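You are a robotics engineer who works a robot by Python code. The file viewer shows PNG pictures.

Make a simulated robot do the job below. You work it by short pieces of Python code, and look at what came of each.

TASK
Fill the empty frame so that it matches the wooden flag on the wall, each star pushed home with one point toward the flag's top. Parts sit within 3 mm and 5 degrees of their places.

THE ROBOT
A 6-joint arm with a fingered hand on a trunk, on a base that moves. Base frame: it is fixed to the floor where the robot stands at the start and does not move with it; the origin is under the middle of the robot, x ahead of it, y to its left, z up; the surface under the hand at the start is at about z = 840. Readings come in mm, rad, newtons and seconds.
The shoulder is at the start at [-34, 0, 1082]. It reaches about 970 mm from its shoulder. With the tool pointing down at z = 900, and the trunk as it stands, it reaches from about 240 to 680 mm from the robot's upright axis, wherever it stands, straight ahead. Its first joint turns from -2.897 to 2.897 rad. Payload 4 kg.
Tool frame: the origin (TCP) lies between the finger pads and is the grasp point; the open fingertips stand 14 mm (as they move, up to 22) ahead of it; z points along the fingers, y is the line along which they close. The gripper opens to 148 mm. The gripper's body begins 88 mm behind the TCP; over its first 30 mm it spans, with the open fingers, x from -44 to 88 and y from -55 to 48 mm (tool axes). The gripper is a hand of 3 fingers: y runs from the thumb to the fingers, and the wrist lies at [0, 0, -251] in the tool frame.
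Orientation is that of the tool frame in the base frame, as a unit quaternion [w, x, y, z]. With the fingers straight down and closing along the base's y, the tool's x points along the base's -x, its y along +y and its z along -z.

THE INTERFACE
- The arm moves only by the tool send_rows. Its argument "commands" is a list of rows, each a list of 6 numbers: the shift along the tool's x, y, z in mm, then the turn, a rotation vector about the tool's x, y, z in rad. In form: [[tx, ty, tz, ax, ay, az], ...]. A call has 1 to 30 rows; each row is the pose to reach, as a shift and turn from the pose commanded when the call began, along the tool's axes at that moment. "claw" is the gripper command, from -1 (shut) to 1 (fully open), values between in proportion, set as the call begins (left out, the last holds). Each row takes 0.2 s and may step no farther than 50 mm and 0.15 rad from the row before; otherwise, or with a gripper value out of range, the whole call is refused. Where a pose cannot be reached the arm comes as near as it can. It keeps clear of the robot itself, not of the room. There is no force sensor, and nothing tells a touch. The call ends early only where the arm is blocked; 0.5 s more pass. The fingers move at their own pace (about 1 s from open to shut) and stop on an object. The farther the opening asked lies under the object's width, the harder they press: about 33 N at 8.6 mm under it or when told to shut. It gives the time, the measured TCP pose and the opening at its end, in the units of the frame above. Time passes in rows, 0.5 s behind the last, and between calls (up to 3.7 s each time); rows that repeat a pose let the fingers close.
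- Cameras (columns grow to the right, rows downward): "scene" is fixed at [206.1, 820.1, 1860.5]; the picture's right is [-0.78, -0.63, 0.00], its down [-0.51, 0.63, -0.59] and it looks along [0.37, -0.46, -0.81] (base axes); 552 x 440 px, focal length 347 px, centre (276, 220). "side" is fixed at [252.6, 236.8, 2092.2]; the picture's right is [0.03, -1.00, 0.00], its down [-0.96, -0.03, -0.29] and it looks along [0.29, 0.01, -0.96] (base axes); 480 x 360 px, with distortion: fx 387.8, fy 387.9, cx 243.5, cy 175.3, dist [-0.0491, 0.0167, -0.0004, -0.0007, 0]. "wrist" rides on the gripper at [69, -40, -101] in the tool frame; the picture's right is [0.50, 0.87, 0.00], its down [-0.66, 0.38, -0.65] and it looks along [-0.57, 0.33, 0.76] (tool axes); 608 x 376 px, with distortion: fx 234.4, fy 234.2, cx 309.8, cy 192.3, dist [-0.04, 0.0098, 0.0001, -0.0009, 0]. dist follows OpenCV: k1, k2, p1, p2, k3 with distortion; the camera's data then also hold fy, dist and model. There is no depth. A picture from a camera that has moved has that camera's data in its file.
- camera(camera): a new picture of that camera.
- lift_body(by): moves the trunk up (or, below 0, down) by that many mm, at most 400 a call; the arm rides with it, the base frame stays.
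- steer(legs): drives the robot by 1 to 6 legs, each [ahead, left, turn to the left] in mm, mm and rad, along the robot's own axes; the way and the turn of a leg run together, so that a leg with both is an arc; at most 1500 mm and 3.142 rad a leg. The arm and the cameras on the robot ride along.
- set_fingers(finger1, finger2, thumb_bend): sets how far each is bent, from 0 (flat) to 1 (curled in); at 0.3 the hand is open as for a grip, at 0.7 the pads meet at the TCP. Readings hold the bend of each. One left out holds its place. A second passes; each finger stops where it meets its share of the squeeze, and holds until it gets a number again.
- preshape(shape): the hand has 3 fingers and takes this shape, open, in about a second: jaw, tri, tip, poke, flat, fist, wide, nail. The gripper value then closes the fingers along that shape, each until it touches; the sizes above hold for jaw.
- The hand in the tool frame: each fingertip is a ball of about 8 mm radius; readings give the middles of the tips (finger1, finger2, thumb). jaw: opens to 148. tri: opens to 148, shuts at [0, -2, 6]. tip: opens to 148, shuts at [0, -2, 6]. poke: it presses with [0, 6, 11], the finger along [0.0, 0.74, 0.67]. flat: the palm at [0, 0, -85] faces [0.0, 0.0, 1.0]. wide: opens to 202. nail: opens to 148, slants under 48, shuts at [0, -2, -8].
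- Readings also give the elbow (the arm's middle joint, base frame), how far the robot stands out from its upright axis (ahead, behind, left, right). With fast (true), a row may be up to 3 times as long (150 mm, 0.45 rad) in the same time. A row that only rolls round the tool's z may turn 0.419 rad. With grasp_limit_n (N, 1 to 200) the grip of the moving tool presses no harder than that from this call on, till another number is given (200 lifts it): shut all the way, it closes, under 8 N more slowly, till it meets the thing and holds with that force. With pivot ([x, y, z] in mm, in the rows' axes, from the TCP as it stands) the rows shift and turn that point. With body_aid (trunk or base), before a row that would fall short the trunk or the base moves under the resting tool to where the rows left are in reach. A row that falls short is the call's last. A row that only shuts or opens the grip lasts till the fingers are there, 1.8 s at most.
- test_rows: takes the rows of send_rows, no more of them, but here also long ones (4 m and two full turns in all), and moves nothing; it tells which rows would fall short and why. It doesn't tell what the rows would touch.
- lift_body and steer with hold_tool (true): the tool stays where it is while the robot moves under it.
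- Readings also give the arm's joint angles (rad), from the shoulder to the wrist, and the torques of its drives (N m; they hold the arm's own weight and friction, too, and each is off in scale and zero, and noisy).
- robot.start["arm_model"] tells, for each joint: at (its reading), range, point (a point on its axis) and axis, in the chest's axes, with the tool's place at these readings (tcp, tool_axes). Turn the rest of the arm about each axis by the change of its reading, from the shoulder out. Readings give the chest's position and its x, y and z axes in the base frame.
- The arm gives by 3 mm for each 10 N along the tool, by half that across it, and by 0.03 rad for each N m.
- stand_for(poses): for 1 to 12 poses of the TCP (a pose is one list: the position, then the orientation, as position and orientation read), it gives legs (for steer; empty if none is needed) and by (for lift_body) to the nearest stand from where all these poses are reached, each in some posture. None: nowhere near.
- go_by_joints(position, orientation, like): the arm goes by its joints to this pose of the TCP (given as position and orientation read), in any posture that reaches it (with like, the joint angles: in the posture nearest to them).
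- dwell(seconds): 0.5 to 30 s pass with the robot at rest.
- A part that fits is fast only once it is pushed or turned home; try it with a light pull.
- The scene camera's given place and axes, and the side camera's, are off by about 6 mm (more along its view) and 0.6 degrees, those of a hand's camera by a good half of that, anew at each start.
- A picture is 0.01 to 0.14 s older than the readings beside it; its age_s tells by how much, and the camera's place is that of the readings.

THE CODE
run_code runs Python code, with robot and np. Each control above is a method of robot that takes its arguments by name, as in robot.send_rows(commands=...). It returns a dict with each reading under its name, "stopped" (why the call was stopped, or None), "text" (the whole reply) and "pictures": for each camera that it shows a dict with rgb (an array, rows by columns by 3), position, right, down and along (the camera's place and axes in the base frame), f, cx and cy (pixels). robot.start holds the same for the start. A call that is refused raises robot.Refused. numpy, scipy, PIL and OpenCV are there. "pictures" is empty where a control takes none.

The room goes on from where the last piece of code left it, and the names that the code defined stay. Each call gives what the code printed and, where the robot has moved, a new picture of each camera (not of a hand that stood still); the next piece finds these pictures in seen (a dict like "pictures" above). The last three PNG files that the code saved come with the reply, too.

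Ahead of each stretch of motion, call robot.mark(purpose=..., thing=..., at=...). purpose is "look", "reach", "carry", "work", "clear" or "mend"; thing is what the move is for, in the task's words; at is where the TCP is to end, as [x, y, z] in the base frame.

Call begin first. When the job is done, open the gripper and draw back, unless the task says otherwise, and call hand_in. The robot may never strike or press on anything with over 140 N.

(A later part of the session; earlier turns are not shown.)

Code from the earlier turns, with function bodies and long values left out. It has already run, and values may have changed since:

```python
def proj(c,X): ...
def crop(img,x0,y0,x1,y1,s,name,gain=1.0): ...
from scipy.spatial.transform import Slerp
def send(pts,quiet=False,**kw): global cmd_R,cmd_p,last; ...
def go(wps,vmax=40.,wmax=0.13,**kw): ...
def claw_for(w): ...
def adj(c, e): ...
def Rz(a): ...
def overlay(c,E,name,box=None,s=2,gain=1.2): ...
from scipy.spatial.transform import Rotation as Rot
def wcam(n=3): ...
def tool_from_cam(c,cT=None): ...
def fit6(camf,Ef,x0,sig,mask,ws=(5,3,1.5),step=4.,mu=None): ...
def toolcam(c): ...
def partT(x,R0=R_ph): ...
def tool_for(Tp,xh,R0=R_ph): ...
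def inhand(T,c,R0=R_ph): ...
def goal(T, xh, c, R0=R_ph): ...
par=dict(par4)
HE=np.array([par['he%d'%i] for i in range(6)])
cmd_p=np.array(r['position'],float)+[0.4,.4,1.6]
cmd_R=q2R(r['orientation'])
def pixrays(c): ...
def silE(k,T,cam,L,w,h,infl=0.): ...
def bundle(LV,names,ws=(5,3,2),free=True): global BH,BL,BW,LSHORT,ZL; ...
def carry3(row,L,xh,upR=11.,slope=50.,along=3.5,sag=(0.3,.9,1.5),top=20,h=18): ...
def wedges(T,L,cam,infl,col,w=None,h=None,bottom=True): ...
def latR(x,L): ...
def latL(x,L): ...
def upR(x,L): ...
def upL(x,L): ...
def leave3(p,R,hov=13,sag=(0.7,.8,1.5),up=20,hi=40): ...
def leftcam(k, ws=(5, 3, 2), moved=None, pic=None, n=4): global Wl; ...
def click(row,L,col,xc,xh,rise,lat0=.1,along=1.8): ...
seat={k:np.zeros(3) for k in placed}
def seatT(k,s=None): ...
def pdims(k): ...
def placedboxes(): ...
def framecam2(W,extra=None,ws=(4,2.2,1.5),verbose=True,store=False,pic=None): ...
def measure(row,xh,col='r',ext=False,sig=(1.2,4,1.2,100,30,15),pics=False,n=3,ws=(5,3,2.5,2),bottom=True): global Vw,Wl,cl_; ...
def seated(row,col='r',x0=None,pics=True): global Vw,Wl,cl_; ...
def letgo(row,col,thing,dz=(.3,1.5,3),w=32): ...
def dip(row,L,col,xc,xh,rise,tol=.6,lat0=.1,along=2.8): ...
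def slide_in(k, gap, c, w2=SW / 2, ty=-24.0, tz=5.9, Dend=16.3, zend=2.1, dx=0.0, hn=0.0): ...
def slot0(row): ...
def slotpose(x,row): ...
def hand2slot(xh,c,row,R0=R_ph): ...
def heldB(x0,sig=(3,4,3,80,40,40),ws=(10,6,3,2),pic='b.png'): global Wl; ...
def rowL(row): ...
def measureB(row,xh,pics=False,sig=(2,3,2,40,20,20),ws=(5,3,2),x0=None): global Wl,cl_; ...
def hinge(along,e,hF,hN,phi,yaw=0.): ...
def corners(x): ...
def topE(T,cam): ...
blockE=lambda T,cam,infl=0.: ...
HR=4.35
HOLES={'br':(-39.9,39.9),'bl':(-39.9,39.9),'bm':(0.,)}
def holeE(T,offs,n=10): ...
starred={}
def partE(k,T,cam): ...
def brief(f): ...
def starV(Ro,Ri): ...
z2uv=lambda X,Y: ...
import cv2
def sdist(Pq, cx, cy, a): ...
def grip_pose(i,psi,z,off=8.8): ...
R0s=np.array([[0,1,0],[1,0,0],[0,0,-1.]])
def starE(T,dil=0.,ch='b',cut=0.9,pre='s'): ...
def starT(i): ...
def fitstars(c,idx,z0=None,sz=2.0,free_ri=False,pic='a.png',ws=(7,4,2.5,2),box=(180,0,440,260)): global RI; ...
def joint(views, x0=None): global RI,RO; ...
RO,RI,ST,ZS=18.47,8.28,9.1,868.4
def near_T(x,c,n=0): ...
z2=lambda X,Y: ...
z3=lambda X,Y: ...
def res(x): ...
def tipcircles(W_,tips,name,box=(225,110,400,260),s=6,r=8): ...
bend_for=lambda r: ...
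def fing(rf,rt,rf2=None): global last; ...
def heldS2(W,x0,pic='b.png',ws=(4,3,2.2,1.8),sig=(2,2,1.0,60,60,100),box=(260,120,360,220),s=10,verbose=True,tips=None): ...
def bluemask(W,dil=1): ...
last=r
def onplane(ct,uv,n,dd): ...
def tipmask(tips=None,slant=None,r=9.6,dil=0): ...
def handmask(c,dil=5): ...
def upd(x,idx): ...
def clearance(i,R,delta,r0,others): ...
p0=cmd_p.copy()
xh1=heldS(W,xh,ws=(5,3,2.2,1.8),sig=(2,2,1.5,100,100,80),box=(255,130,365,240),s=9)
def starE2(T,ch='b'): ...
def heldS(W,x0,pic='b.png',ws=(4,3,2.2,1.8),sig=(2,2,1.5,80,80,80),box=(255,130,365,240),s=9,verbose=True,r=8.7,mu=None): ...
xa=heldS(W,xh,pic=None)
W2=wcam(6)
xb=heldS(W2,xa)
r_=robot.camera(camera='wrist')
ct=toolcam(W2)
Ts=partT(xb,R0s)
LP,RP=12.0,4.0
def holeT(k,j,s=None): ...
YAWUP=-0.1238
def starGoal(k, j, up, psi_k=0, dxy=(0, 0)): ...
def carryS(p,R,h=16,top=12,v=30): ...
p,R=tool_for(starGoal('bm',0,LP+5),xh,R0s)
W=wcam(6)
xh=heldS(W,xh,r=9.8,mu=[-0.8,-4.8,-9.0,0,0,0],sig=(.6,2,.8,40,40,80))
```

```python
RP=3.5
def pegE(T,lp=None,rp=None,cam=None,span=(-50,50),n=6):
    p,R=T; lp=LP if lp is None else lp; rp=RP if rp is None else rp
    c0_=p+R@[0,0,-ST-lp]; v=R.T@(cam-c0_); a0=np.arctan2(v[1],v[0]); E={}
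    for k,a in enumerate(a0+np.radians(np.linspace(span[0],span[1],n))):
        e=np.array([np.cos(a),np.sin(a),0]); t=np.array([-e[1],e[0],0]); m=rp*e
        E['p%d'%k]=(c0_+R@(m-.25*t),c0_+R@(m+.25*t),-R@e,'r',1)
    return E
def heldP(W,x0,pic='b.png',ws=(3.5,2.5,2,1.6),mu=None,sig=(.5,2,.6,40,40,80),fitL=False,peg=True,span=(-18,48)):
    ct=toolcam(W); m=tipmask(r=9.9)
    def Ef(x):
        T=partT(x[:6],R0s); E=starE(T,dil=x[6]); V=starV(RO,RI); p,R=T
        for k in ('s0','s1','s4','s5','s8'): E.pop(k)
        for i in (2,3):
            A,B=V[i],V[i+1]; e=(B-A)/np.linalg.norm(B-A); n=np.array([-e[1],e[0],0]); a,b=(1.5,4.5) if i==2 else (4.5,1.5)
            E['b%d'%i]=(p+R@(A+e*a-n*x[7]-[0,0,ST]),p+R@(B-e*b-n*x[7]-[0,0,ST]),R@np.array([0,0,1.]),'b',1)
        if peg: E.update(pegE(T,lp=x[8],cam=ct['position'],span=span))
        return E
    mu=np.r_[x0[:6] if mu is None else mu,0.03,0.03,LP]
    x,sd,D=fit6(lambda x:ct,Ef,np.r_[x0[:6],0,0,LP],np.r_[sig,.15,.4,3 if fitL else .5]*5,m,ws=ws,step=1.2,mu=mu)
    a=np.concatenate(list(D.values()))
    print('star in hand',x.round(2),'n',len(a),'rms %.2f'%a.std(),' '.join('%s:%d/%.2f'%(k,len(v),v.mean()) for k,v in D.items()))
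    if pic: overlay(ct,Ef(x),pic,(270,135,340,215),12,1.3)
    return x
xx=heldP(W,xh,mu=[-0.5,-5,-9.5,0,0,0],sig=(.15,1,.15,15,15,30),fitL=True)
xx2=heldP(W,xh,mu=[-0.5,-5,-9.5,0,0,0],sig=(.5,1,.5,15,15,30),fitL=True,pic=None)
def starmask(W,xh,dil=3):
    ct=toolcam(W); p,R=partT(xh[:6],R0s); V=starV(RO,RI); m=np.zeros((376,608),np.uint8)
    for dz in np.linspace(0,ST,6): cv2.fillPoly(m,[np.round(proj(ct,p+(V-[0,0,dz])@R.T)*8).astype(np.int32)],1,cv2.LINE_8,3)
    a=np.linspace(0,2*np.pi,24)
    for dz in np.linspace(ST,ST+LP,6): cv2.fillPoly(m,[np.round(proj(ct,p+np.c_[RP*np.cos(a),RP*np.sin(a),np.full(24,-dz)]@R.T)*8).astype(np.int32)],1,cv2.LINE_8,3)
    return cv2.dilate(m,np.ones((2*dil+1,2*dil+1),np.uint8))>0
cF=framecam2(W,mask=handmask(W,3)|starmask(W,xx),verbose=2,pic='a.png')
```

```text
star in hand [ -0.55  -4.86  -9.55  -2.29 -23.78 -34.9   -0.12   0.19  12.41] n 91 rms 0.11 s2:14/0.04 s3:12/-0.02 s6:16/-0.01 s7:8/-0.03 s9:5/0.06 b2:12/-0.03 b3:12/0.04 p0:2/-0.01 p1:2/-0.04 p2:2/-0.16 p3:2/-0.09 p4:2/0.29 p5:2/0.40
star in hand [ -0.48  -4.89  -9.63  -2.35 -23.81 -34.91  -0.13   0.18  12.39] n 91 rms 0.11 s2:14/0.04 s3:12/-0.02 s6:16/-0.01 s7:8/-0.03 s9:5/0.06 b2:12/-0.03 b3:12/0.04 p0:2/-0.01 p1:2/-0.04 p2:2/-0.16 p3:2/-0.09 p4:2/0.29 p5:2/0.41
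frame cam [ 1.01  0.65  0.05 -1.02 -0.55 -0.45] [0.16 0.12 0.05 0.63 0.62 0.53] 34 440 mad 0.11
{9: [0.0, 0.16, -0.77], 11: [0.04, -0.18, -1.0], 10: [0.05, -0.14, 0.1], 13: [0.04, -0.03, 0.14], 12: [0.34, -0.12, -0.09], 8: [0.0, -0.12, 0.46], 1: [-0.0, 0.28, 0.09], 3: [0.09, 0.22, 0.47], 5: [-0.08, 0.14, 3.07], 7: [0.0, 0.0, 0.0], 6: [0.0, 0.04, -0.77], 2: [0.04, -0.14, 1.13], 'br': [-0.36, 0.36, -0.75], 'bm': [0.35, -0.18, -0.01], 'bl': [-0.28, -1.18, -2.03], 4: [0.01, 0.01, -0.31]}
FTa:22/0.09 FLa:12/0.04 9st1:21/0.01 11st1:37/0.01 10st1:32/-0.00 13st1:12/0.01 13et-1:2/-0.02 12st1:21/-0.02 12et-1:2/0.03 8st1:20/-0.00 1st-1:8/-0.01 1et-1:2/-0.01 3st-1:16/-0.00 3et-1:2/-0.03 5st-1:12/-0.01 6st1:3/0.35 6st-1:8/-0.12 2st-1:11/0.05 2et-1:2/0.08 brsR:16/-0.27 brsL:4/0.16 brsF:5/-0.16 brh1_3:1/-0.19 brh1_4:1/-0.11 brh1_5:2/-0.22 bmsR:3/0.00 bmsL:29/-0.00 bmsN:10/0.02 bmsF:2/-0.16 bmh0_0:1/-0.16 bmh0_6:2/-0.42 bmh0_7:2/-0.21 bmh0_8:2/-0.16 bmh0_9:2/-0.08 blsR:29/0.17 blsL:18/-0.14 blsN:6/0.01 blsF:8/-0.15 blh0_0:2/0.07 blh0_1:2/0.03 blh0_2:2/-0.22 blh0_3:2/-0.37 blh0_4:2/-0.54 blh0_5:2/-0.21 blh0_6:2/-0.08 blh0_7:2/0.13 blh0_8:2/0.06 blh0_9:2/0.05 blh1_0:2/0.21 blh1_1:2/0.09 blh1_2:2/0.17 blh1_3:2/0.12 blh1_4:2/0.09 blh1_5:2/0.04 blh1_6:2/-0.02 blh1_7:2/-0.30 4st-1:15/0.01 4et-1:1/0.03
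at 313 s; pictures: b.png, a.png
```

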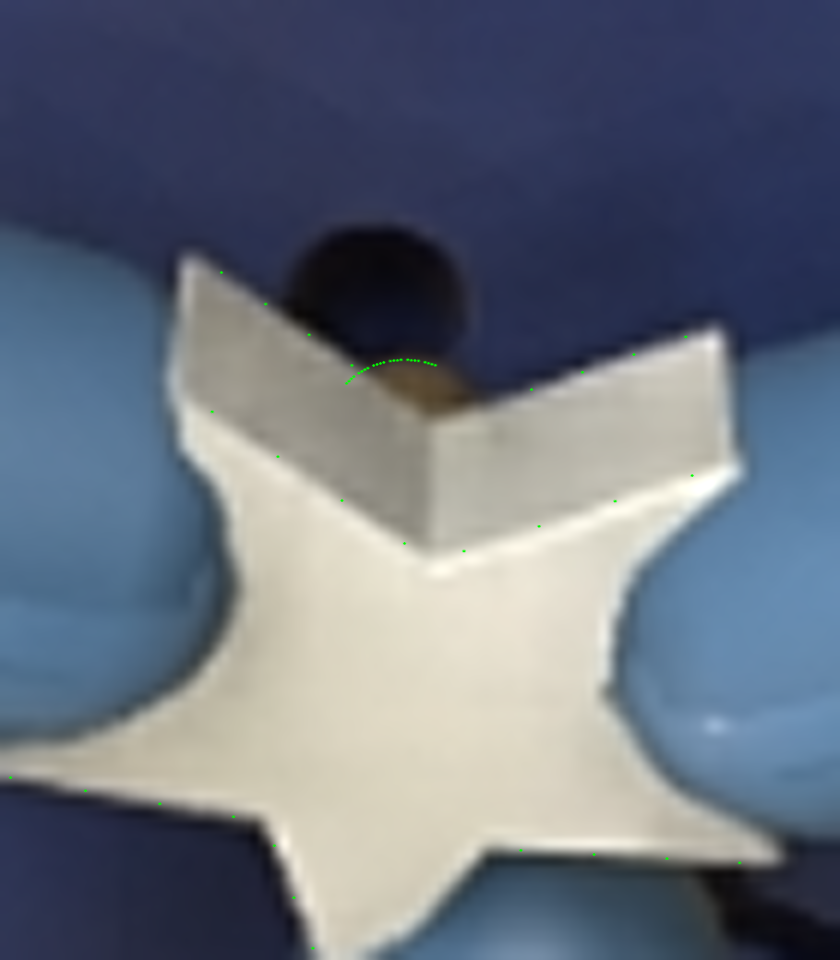

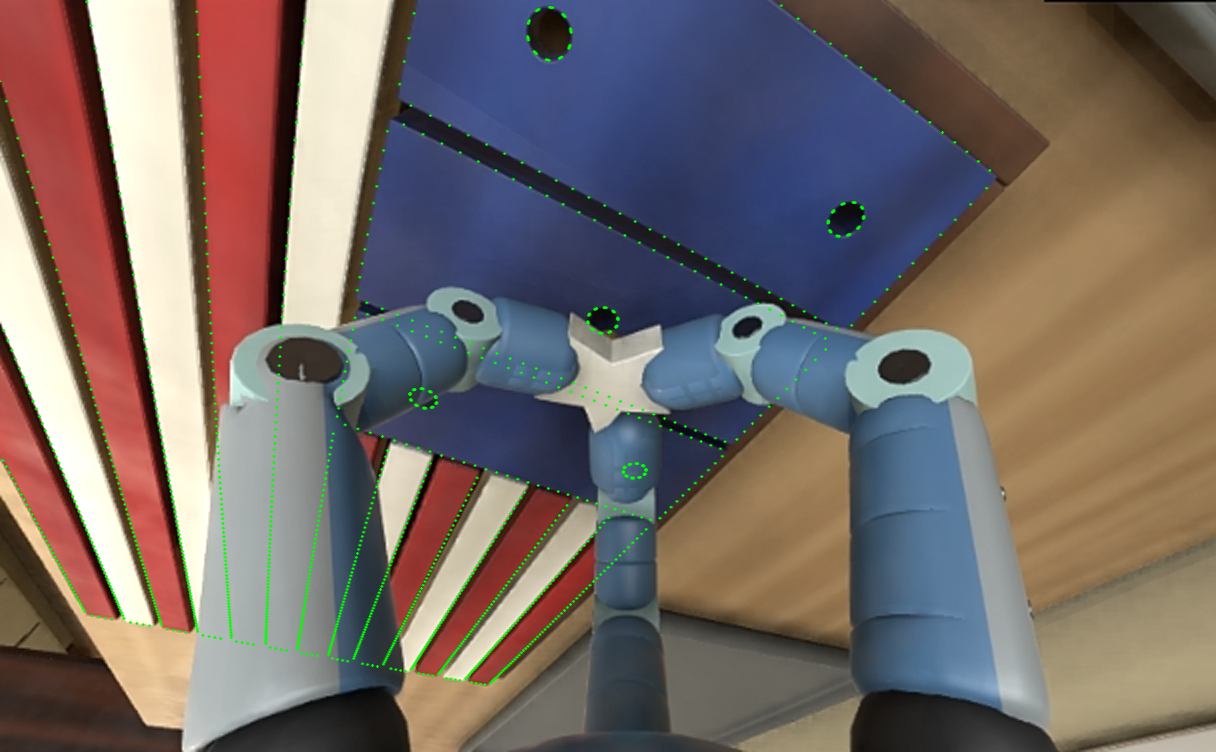

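```python
xx=heldP(W,xx[:6],mu=[-0.5,-5,-9.5,0,0,0],sig=(.3,1,.3,15,15,30),fitL=True,span=(-52,14))
def holefit(cF,h0,mask,fixr=True,n=24):
    def Ef(x):
        E={}
        for i in range(n):
            a=2*np.pi*i/n; e=np.array([np.cos(a),np.sin(a),0]); t=np.array([-e[1],e[0],0]); m=np.r_[x[:2],h0[2]]+x[2]*e
            E['h%d'%i]=(m-.25*t,m+.25*t,e,'lum',1)
        return E
    x,sd,D=fit6(lambda x:cF,Ef,np.r_[h0[:2],HR],[2,2,.1 if fixr else 2],mask,ws=(3,2,1.5),step=1.)
    a=np.concatenate(list(D.values())); print('hole',(x[:2]-h0[:2]).round(2),'r %.2f n %d rms %.2f'%(x[2],len(D),a.std()))
    return np.r_[x[:2],h0[2]],Ef(x)
h,Eh=holefit(cF,holeT('bm',0),starmask(W,xx,2),False)
h,Eh=holefit(cF,holeT('bm',0),starmask(W,xx,2))
def starworld(cF,xh):
    pt,Rt=tool_from_cam(cF); ph,Rh=partT(xh[:6],R0s); return pt+Rt@ph,Rt@Rh
def report(cF,xh,h,kk=0):
    p,R=starworld(cF,xh); tip=p+R@[0,0,-ST-LP]; Rg=Rz(YAWUP+kk*2*np.pi/5); rv=Rot.from_matrix(Rz(YAWUP).T@R@Rg.T@Rz(YAWUP)).as_rotvec()*1000
    print('peg tip - hole (up,left,z)',(Rz(YAWUP).T@(tip-h)).round(2),'| star bottom',(Rz(YAWUP).T@(p+R@[0,0,-ST]-h)).round(2),'| rot',rv.round(0))
    return tip
LP=float(xx[8]); tip=report(cF,xx,h)
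overlay(cF,{**Eh,**pegE(starworld(cF,xx),cam=cF['position'],span=(-90,90),n=14)},'a.png',(285,145,325,180),24,1.8)
```

```text
star in hand [ -0.84  -4.71  -9.19  -4.45 -27.71 -35.06  -0.12   0.25  12.53] n 91 rms 0.11 s2:14/0.03 s3:12/-0.02 s6:16/-0.01 s7:8/-0.02 s9:5/0.04 b2:12/-0.03 b3:12/0.03 p0:2/-0.52 p1:2/-0.11 p2:2/0.09 p3:2/0.13 p4:2/0.05 p5:2/-0.05
hole [ 0.17 -0.03] r 4.19 n 13 rms 0.08
hole [ 0.18 -0.09] r 4.24 n 13 rms 0.09
peg tip - hole (up,left,z) [ 2.75 -2.02  5.67] | star bottom [ 2.74 -1.78 18.2 ] | rot [-19.  -1.   3.]
at 313 s; pictures: b.png, a.png
```

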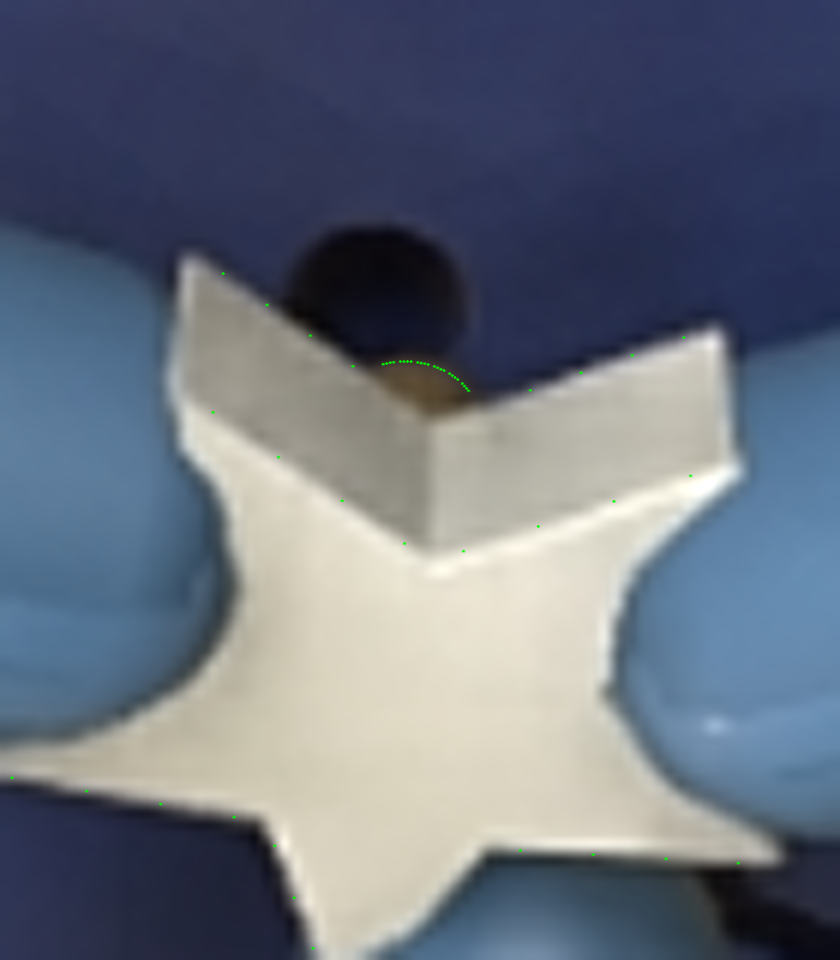

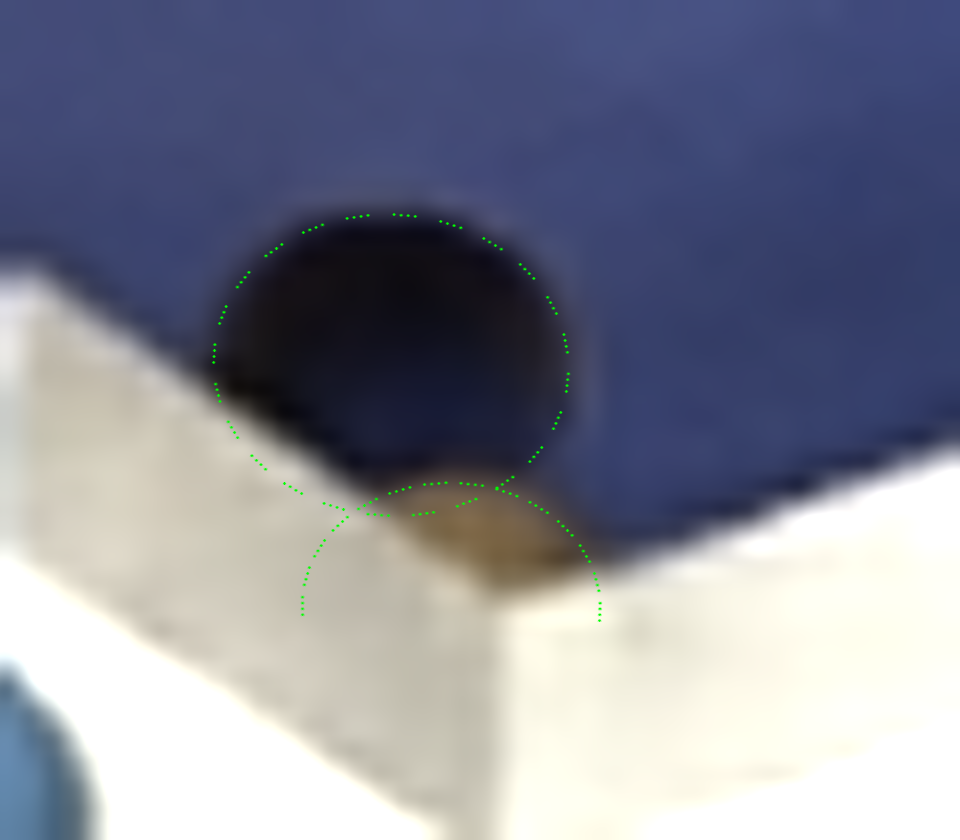

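```python
LP=12.3
def look(xh,k,j,kk=0,pic='a.png',mu=None,fit=True,store=False):
    global W,cF,h
    W=wcam(5)
    if fit: xh=heldP(W,xh[:6],mu=xh[:6] if mu is None else mu,sig=(.25,1,.25,12,6,30),span=(-52,2),pic=None)[:6]
    cF=framecam2(W,mask=handmask(W,3)|starmask(W,xh)|placedmask(W),store=store)
    try: h,Eh=holefit(cF,holeT(k,j),starmask(W,xh,2))
    except Exception as e: h,Eh=holeT(k,j),{}; print('hole not seen')
    report(cF,xh,h,kk)
    if pic: overlay(cF,{**Eh,**starE2(starworld(cF,xh)),**pegE(starworld(cF,xh),cam=cF['position'],span=(-90,90),n=14)},pic,(270,135,340,215),12,1.6)
    return xh
INS={}
def placedmask(W,dil=4):
    m=np.zeros((376,608),np.uint8); c=adj(W,HE); V=starV(RO+1,RI+2)
    for key,(p,R) in INS.items():
        for dz in np.linspace(0,ST,6):
            X=p+(V-[0,0,dz])@R.T
            if (((X-c['position'])@c['along'])>20).all(): cv2.fillPoly(m,[np.round(np.clip(proj(c,X),-2000,2000)*8).astype(np.int32)],1,cv2.LINE_8,3)
    return cv2.dilate(m,np.ones((2*dil+1,2*dil+1),np.uint8))>0
def aim(xh,tipz,kk=0,dxy=(0,0),rot=True):
    Rg=Rz(YAWUP+kk*2*np.pi/5)
    if not rot: Rg=starworld(cF,xh)[1]
    return goal((h+Rz(YAWUP)@[dxy[0],dxy[1],tipz]+Rg@[0,0,ST+LP],Rg),xh[:6],cF,R0s)
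xh=np.array([-0.62,-4.85,-9.45,-3,-16,-35.])
p,R=aim(xh,1.6); print(p-cmd_p)
r=send([(p+[0,0,1.8],R),(p,R)])
xh=look(xh,'bm',0)
```

```text
[-2.39693117  1.75149623 -4.54830697]
t 314.2 pos [576.6, 301.5, 878.4] err [-0.7 -2.  -1. ] rot err(mrad, base) [ 0.5  2.2 -1.4] w 19.1 nail [0.73, 0.71, 0.56] [[10.9, 8.3, -9.0], [-13.2, 8.5, -9.0], [0.5, -20.8, -7.7]] q [0.431, 0.756, 0.0, 1.726, 0.086, 0.607, -0.396] trunk [-315.0, 2.0]
star in hand [ -0.71  -4.77  -9.34  -2.07 -12.15 -38.42  -0.05   0.2   11.9 ] n 91 rms 0.06 s2:14/0.01 s3:12/-0.00 s6:16/-0.01 s7:8/-0.01 s9:5/0.04 b2:12/-0.00 b3:12/0.01 p0:2/-0.11 p1:2/-0.05 p2:2/0.05 p3:2/0.04 p4:2/0.04 p5:2/-0.03
frame cam [-0.27  0.16  0.44  0.86 -0.01  0.03] [0.15 0.12 0.05 0.62 0.61 0.52] 35 445 mad 0.12
hole not seen
peg tip - hole (up,left,z) [-0.1   0.16  0.17] | star bottom [-0.08  0.06 12.47] | rot [8. 2. 6.]
at 314 s; pictures: scene, wrist, side, a.png
```

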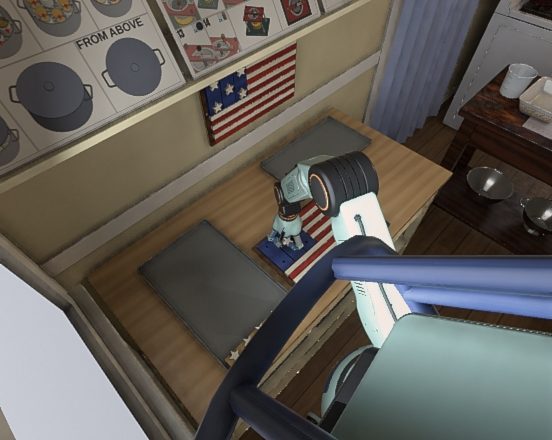

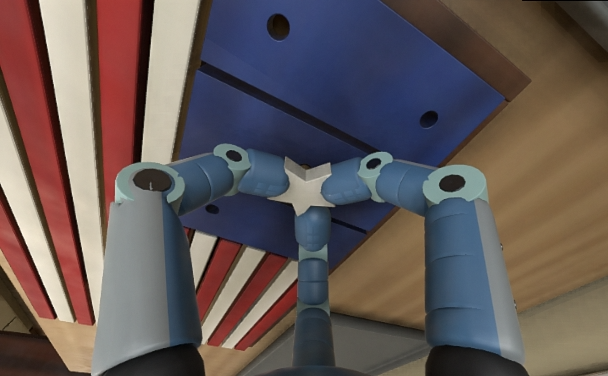

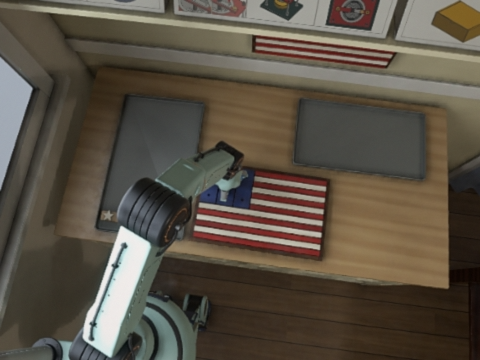

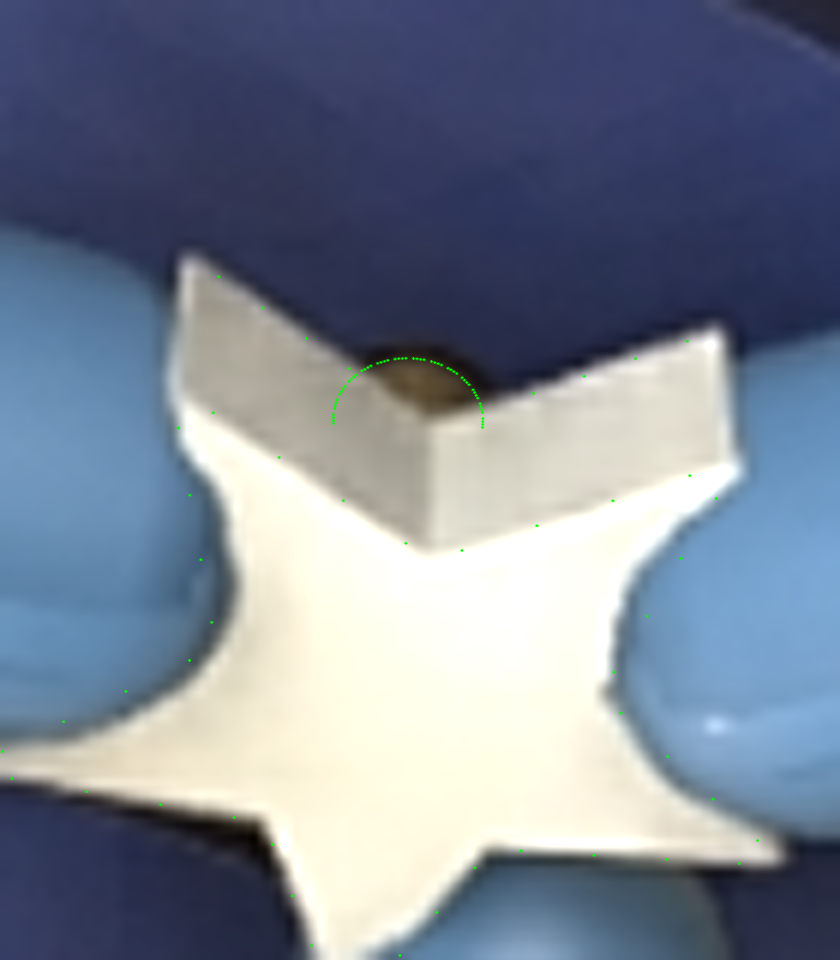

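```python
robot.mark(purpose='work',thing='star',at=[float(v) for v in cmd_p-[0,0,12.5]])
p0=cmd_p.copy(); hbm=h.copy()
r=send([(p0-[0,0,2],cmd_R),(p0-[0,0,4.5],cmd_R),(p0-[0,0,7],cmd_R)])
def lookin(xh,h_,kk=0,pic='a.png',free=1.0):
    global W,cF,h
    W=wcam(5); h=h_
    xh=heldP(W,xh[:6],sig=(.15,1,free,30,30,30),peg=False,pic=None)[:6]
    cF=framecam2(W,mask=handmask(W,3)|starmask(W,xh)|placedmask(W))
    report(cF,xh,h,kk); print('torques',last['joint torques'])
    if pic: overlay(cF,starE2(starworld(cF,xh)),pic,(255,130,365,240),8,1.3)
    return xh
xh=lookin(xh,hbm)
```

```text
t 315.3 pos [576.6, 302.3, 872.0] err [-0.7 -1.2 -0.4] rot err(mrad, base) [ 0.5  2.2 -1.4] w 19.1 nail [0.73, 0.71, 0.56] [[10.9, 8.3, -9.0], [-14.5, 8.5, -9.3], [0.5, -20.8, -7.7]] q [0.429, 0.77, 0.0, 1.723, 0.086, 0.593, -0.396] trunk [-315.0, 2.0]
star in hand [ -0.73  -4.67  -9.52  12.98 -31.53 -25.76   0.09   0.2   12.3 ] n 85 rms 0.05 s2:14/0.01 s3:13/-0.01 s6:16/-0.01 s7:9/0.01 s9:9/0.01 b2:12/-0.01 b3:12/0.01
frame cam [-0.63  0.65  0.06  0.14 -1.91 -0.18] [0.14 0.11 0.04 0.61 0.57 0.5 ] 34 442 mad 0.12
peg tip - hole (up,left,z) [ 0.01  0.42 -6.74] | star bottom [0.22 0.55 5.55] | rot [-11.  17.  -6.]
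torques [1.28, -19.02, 0.65, -4.88, 0.16, -0.04, 0.15]
at 315 s; pictures: scene, wrist, side, a.png
```

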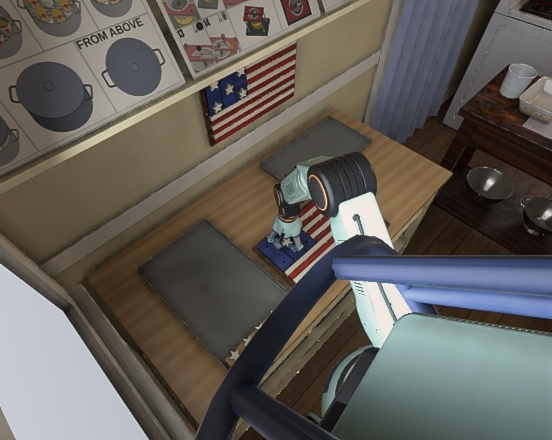

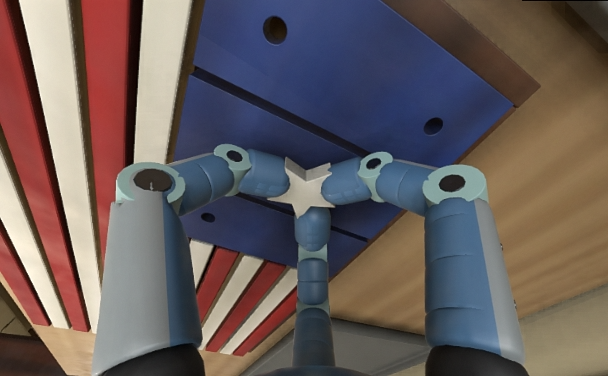

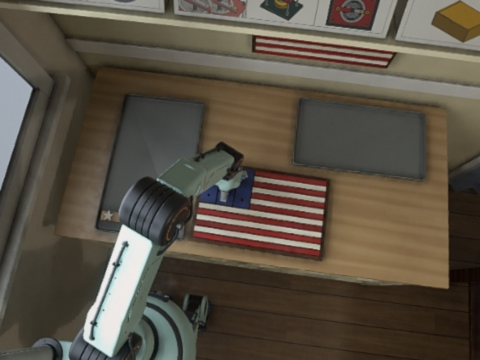

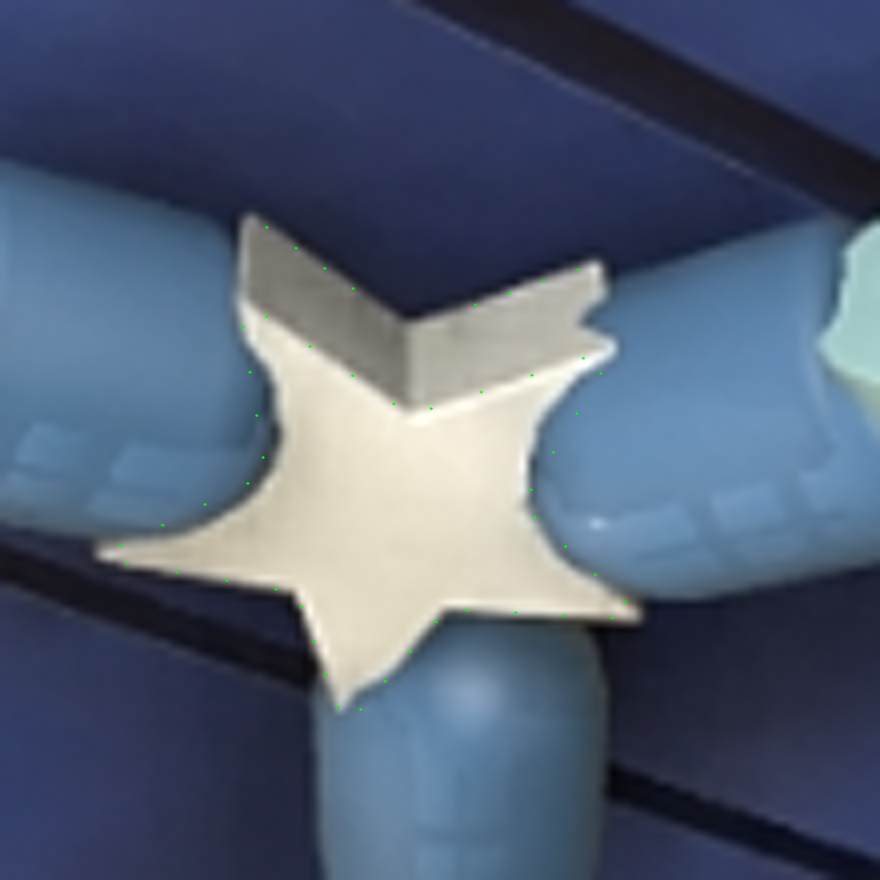

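```python
p0=cmd_p.copy()+[0,-0.3,0]
r=send([(p0-[0,0,2.5],cmd_R),(p0-[0,0,4.7],cmd_R),(p0-[0,0,6.5],cmd_R)])
xh=lookin(xh,hbm,free=2)
```

```text
t 316.1 pos [577.0, 301.9, 866.9] err [-0.3 -1.3  1. ] rot err(mrad, base) [-1.1  0.9 -1.4] w 19.6 nail [0.73, 0.71, 0.56] [[10.9, 8.3, -9.0], [-14.5, 8.5, -9.3], [0.1, -20.5, -9.1]] q [0.429, 0.78, 0.0, 1.721, 0.087, 0.586, -0.396] trunk [-315.0, 2.0]
star in hand [ -0.74  -4.56  -9.54   5.74 -29.98 -31.31   0.1    0.18  12.3 ] n 82 rms 0.06 s2:14/0.00 s3:15/-0.00 s6:12/-0.01 s7:8/0.01 s9:9/0.00 b2:12/-0.01 b3:12/0.01
frame cam [ 0.56  1.02  1.18  2.1  -1.42 -0.48] [0.13 0.1  0.04 0.59 0.56 0.49] 32 435 mad 0.12
peg tip - hole (up,left,z) [  0.04  -0.2  -11.28] | star bottom [ 0.16 -0.08  1.02] | rot [-10.   9.  -1.]
torques [1.31, -16.04, 0.63, -3.65, -0.04, -0.11, 0.19]
at 316 s; pictures: scene, wrist, side, a.png
```

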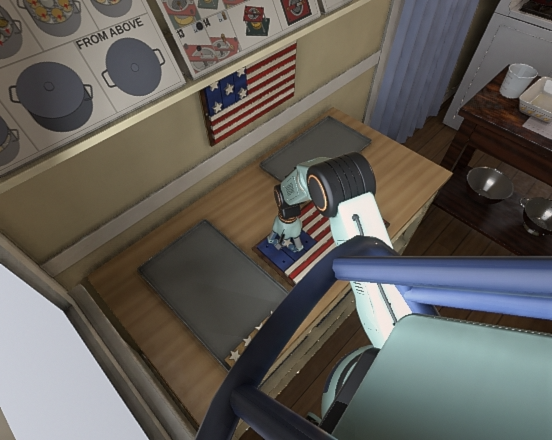

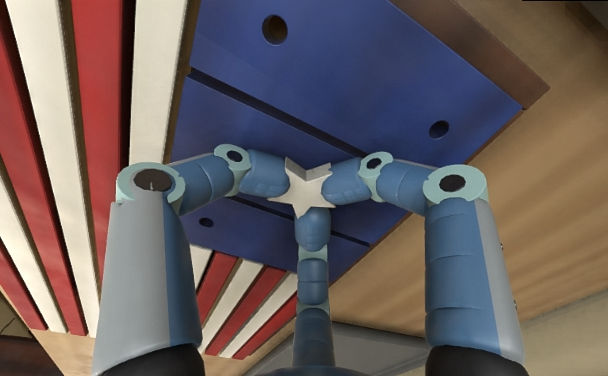

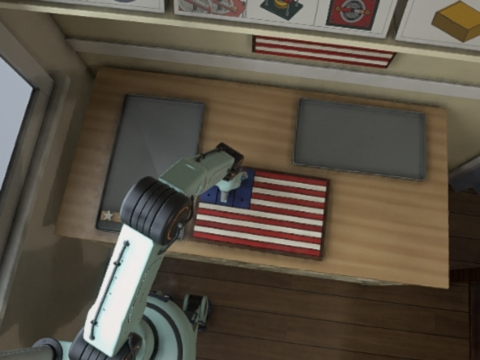

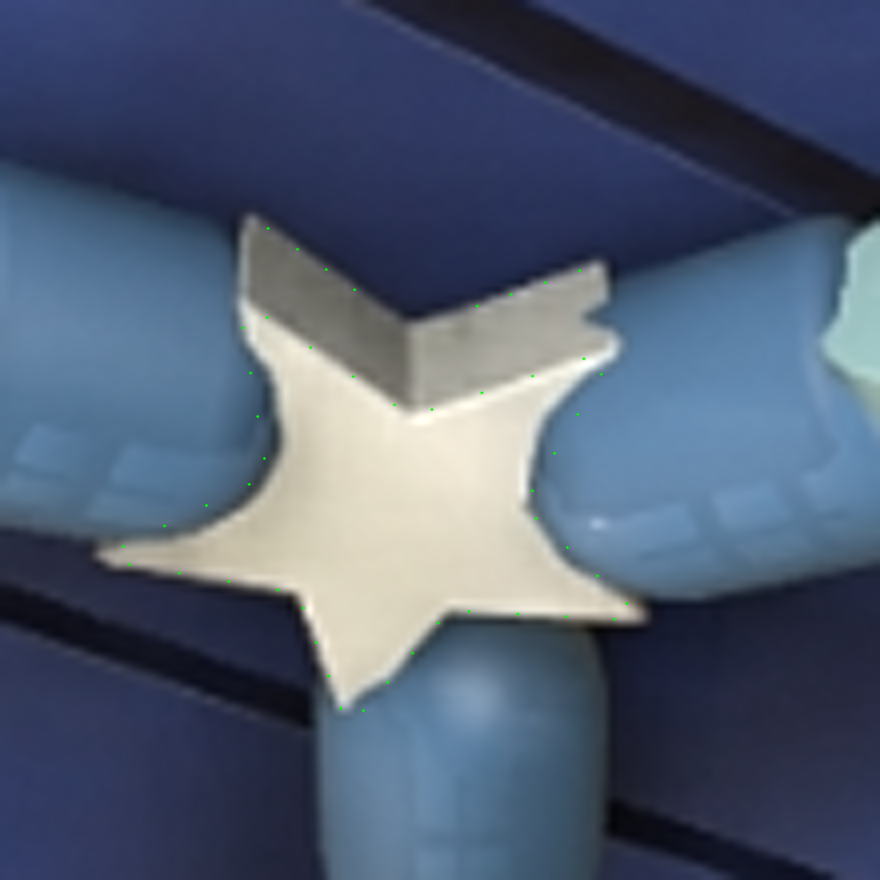

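```python
p0=cmd_p.copy(); yv=cmd_R[:,1].copy()
robot.mark(purpose='work',thing='star',at=[float(v) for v in p0+[0,0,13.5]-yv*3.6])
r=send([(p0+[0,0,2]-yv*.7,cmd_R),(p0+[0,0,7]-yv*1.2,cmd_R),(p0+[0,0,13.5]-yv*3.4,cmd_R)],claw=claw_for(32))
def lookfree(k,j,kk=0,pic='a.png',n=6,yaw0=None,store=False,T0=None):
    global W,cF
    W=wcam(n); h0=holeT(k,j); key=(k,j)
    INS[key]=(h0+[0,0,ST],Rz(YAWUP+kk*2*np.pi/5)) if T0 is None else T0
    starred[key]=True
    cF=framecam2(W,mask=handmask(W,3)|placedmask(W),store=store)
    def Tf(x): return (h0+Rz(YAWUP)@[x[0],x[1],ST+x[2]],Rz(YAWUP)@Rot.from_rotvec(x[3:6]/1000).as_matrix()@Rz(kk*2*np.pi/5))
    def Ef(x):
        T=Tf(x); E=starE(T,dil=x[6]); p,R=T; V=starV(RO,RI)
        for i in range(10):
            A,B=V[i],V[(i+1)%10]; e=(B-A)/np.linalg.norm(B-A); n=np.array([-e[1],e[0],0]); vv=R.T@(cF['position']-p)-(A+B)/2
            if -(vv@n)/vv[2]>0.38:
                a,b=(1.5,3) if i%2==0 else (3,1.5)
                E['b%d'%i]=(p+R@(A+e*a-n*x[7]-[0,0,ST]),p+R@(B-e*b-n*x[7]-[0,0,ST]),R@np.array([0,0,1.]),'b',1)
        return E
    x,sd,D=fit6(lambda x:cF,Ef,np.r_[0,0,0.3,0,0,0,.1,.2],np.r_[3,3,10,150,150,400,.5,.5],handmask(W,-1),ws=(5,3,2.2,1.8),step=1.2)
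    a=np.concatenate(list(D.values()))
    print('star',key,'up %.2f left %.2f gap %.2f tilt %.0f %.0f yaw %.1f deg dil %.2f %.2f'%(*x[:5],np.degrees(x[5]/1000),x[6],x[7]),'n',len(a),'rms %.2f'%a.std(),len(D))
    INS[key]=Tf(x)
    if pic:
        u=proj(cF,Tf(x)[0][None])[0].astype(int); overlay(cF,Ef(x),pic,(max(u[0]-55,0),max(u[1]-60,0),u[0]+55,u[1]+45),8,1.3)
    return x
print(starred)
xs0=lookfree('bm',0)
print(inhand(INS[('bm',0)],cF,R0s))
```

```text
t 317.1 pos [573.1, 304.2, 878.8] err [-0.8  0.5 -0.7] rot err(mrad, base) [ 0.5  2.2 -1.4] w 31.2 nail [0.66, 0.66, 0.53] [[19.8, 12.0, -7.9], [-21.6, 12.1, -8.7], [-0.4, -25.4, -7.8]] q [0.431, 0.75, 0.0, 1.74, 0.087, 0.597, -0.398] trunk [-315.0, 2.0]
{}
frame cam [ 0.72  0.11  1.13 -0.67 -0.84 -0.45] [0.15 0.12 0.04 0.61 0.6  0.51] 38 461 mad 0.11
star ('bm', 0) up 0.59 left -0.95 gap -0.83 tilt -8 4 yaw -1.0 deg dil 0.20 0.41 n 178 rms 0.15 14
[ -2.6467864   -0.21116815   3.39751592   0.1711369  -28.00297993 -14.55094737]
at 317 s; pictures: scene, wrist, side, a.png
```

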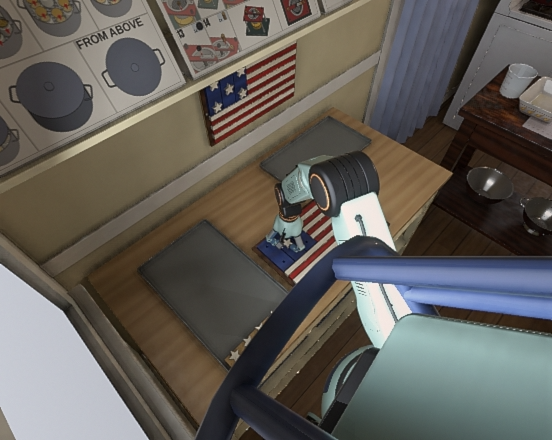

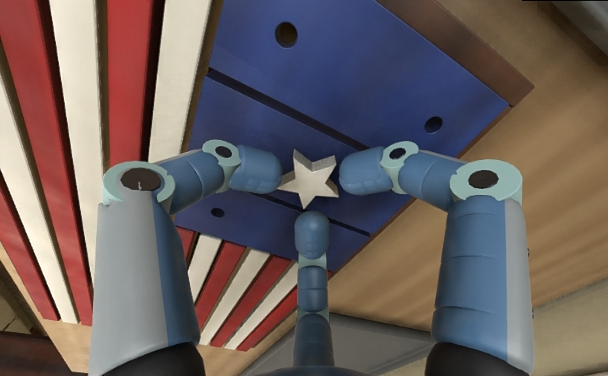

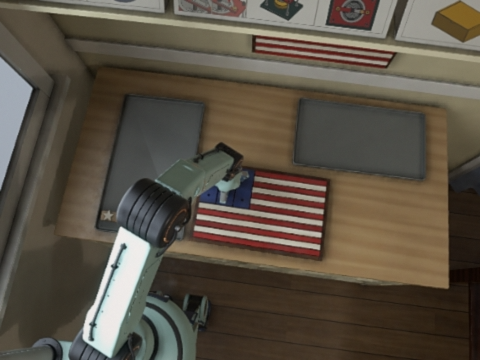

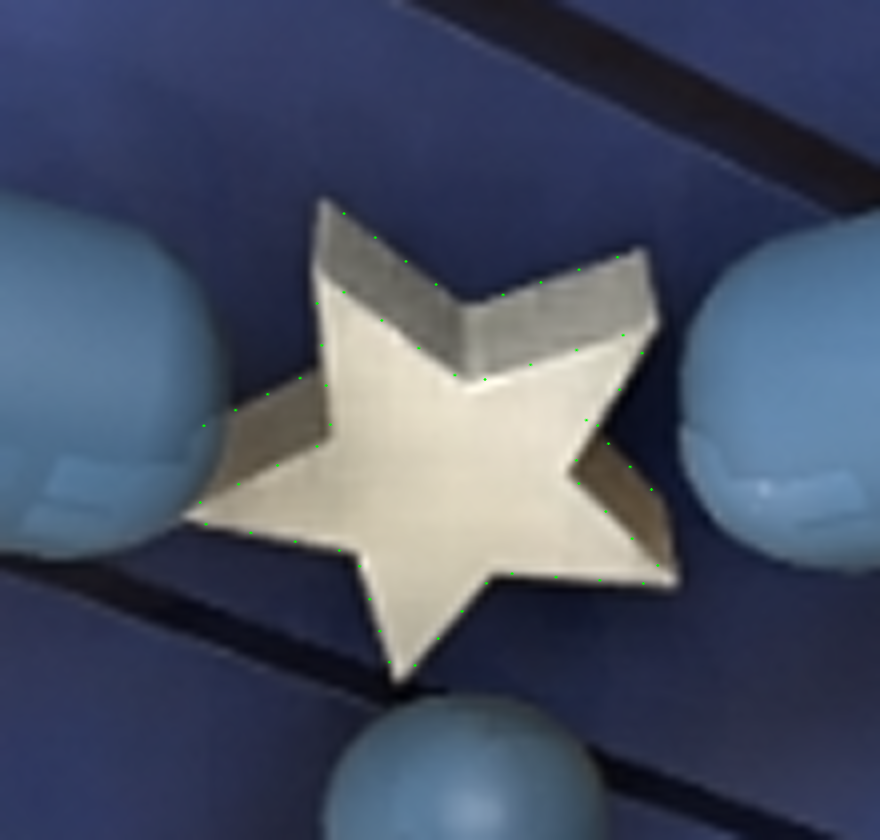

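```python
def gapfit(k,j,kk=0,pic=None,n=6):
    # star axis held on the hole of the block as seen now; gives height and turn
    global W,cF
    W=wcam(n); key=(k,j)
    if key not in INS: INS[key]=(holeT(k,j)+[0,0,ST],Rz(YAWUP+kk*2*np.pi/5))
    starred[key]=True
    cF=framecam2(W,mask=handmask(W,3)|placedmask(W),store=True); h0=holeT(k,j)
    def Tf(x): return (h0+Rz(YAWUP)@[x[0],x[1],ST+x[2]],Rz(YAWUP)@Rot.from_rotvec(x[3:6]/1000).as_matrix()@Rz(kk*2*np.pi/5))
    Ef=lambda x:starE(Tf(x),dil=x[6])
    x,sd,D=fit6(lambda x:cF,Ef,np.r_[0,0,0.3,0,0,0,.1],np.r_[1,0.05,10,100,100,400,.5] if kk==0 else np.r_[.05,.05,10,100,100,400,.5],handmask(W,0),ws=(5,3,2.2,1.8),step=1.2)
    a=np.concatenate(list(D.values()))
    print('star',key,'block',seat[k].round(2),'| up %.2f left %.2f gap %.2f tilt %.0f %.0f yaw %.1f deg dil %.2f'%(*x[:5],np.degrees(x[5]/1000),x[6]),'n',len(a),'rms %.2f'%a.std(),len(D))
    INS[key]=Tf(x)
    if pic:
        u=proj(cF,Tf(x)[0][None])[0].astype(int); overlay(cF,Ef(x),pic,(max(u[0]-55,0),max(u[1]-60,0),u[0]+55,u[1]+45),8,1.3)
    return x
x_before=gapfit('bm',0)
Ts=(INS[('bm',0)][0],Rz(YAWUP))
p,R=goal(Ts,[0,-1.0,0.5,0,0,0],cF,R0s); print(p-cmd_p)
robot.mark(purpose='work',thing='star',at=[float(v) for v in p-[0,0,10]])
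r=send([(p+[0,0,3.5],R),(p+[0,0,3],R),(p,R),(p-[0,0,4],R),(p-[0,0,8],R),(p-[0,0,11],R)],claw=-1,grasp_limit_n=12)
print(last['joint torques'])
```

```text
frame cam [ 0.72  0.11  1.13 -0.68 -0.84 -0.45] [0.15 0.12 0.04 0.61 0.6  0.51] 37 460 mad 0.11
star ('bm', 0) block [ 0.33 -0.39  0.13] | up -0.30 left -0.00 gap 0.84 tilt -12 4 yaw -1.1 deg dil 0.08 n 134 rms 0.08 10
[-0.09987327 -1.42651033 -1.28252095]
t 318.7 pos [572.0, 300.4, 876.0] err [-1.8 -1.9  8.8] rot err(mrad, base) [-2.3 -7.2 -6.7] w 4.4 nail [0.73, 0.75, 0.63] [[10.4, 6.0, -9.1], [-5.5, 3.6, -9.0], [0.0, -7.8, -9.1]] q [0.428, 0.756, 0.0, 1.744, 0.059, 0.572, -0.398] trunk [-315.0, 2.0]
[-0.04, -7.57, 0.82, -0.47, 0.08, -0.88, 0.17]
at 319 s; pictures: scene, wrist, side
```

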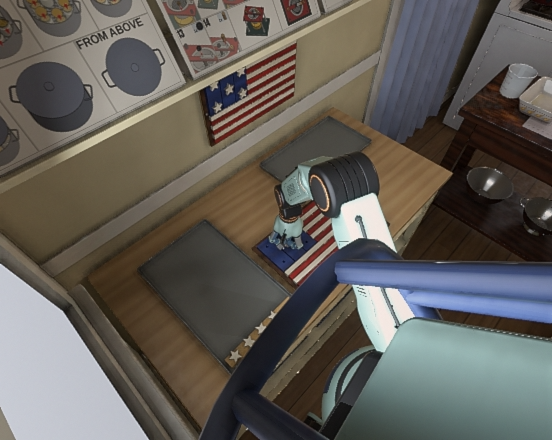

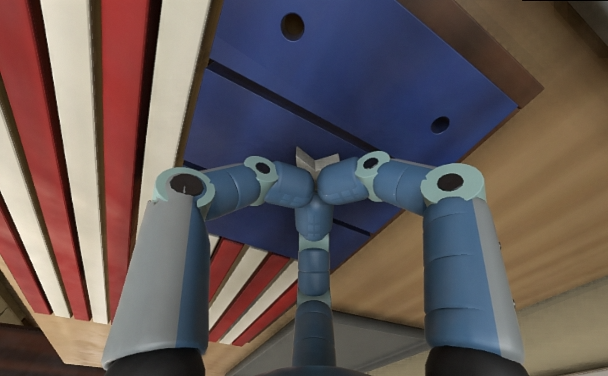

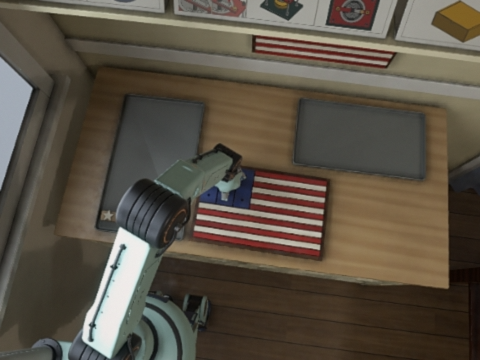

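```python
pp=p.copy()
r=send([(pp-[0,0,5],R),(pp+[0,0,2.5],R)])
r=send([(pp+[0,0,2.5],R)],claw=claw_for(32))
x_after=gapfit('bm',0,pic='a.png')
print(inhand(INS[('bm',0)],cF,R0s))
```

```text
t 319.6 pos [573.9, 301.5, 879.4] err [ 0.1 -0.8 -1.3] rot err(mrad, base) [ 3.5 -4.7  1.8] w 1.0 nail [0.75, 0.76, 0.64] [[8.8, 3.8, -9.4], [-4.3, 3.4, -9.1], [0.5, -5.4, -9.3]] q [0.428, 0.745, 0.0, 1.745, 0.059, 0.583, -0.405] trunk [-315.0, 2.0]
t 320.7 pos [573.8, 301.3, 879.2] err [-0.  -1.  -1.5] rot err(mrad, base) [ 3.5 -4.7  1.8] w 31.3 nail [0.66, 0.66, 0.54] [[21.3, 12.4, -8.1], [-20.6, 12.5, -7.4], [-0.4, -25.1, -7.1]] q [0.428, 0.745, 0.0, 1.745, 0.059, 0.583, -0.407] trunk [-315.0, 2.0]
frame cam [ 1.38  1.13 -0.22 -0.46 -0.75 -0.58] [0.15 0.12 0.05 0.67 0.58 0.5 ] 30 445 mad 0.11
star ('bm', 0) block [ 0.21 -0.42  0.36] | up 0.11 left 0.00 gap 0.63 tilt -9 3 yaw -1.0 deg dil 0.11 n 130 rms 0.06 10
[  1.11688382  -1.66547381   3.17903796   5.33952441 -10.76960876  20.18552391]
at 321 s; pictures: scene, wrist, side, a.png
```

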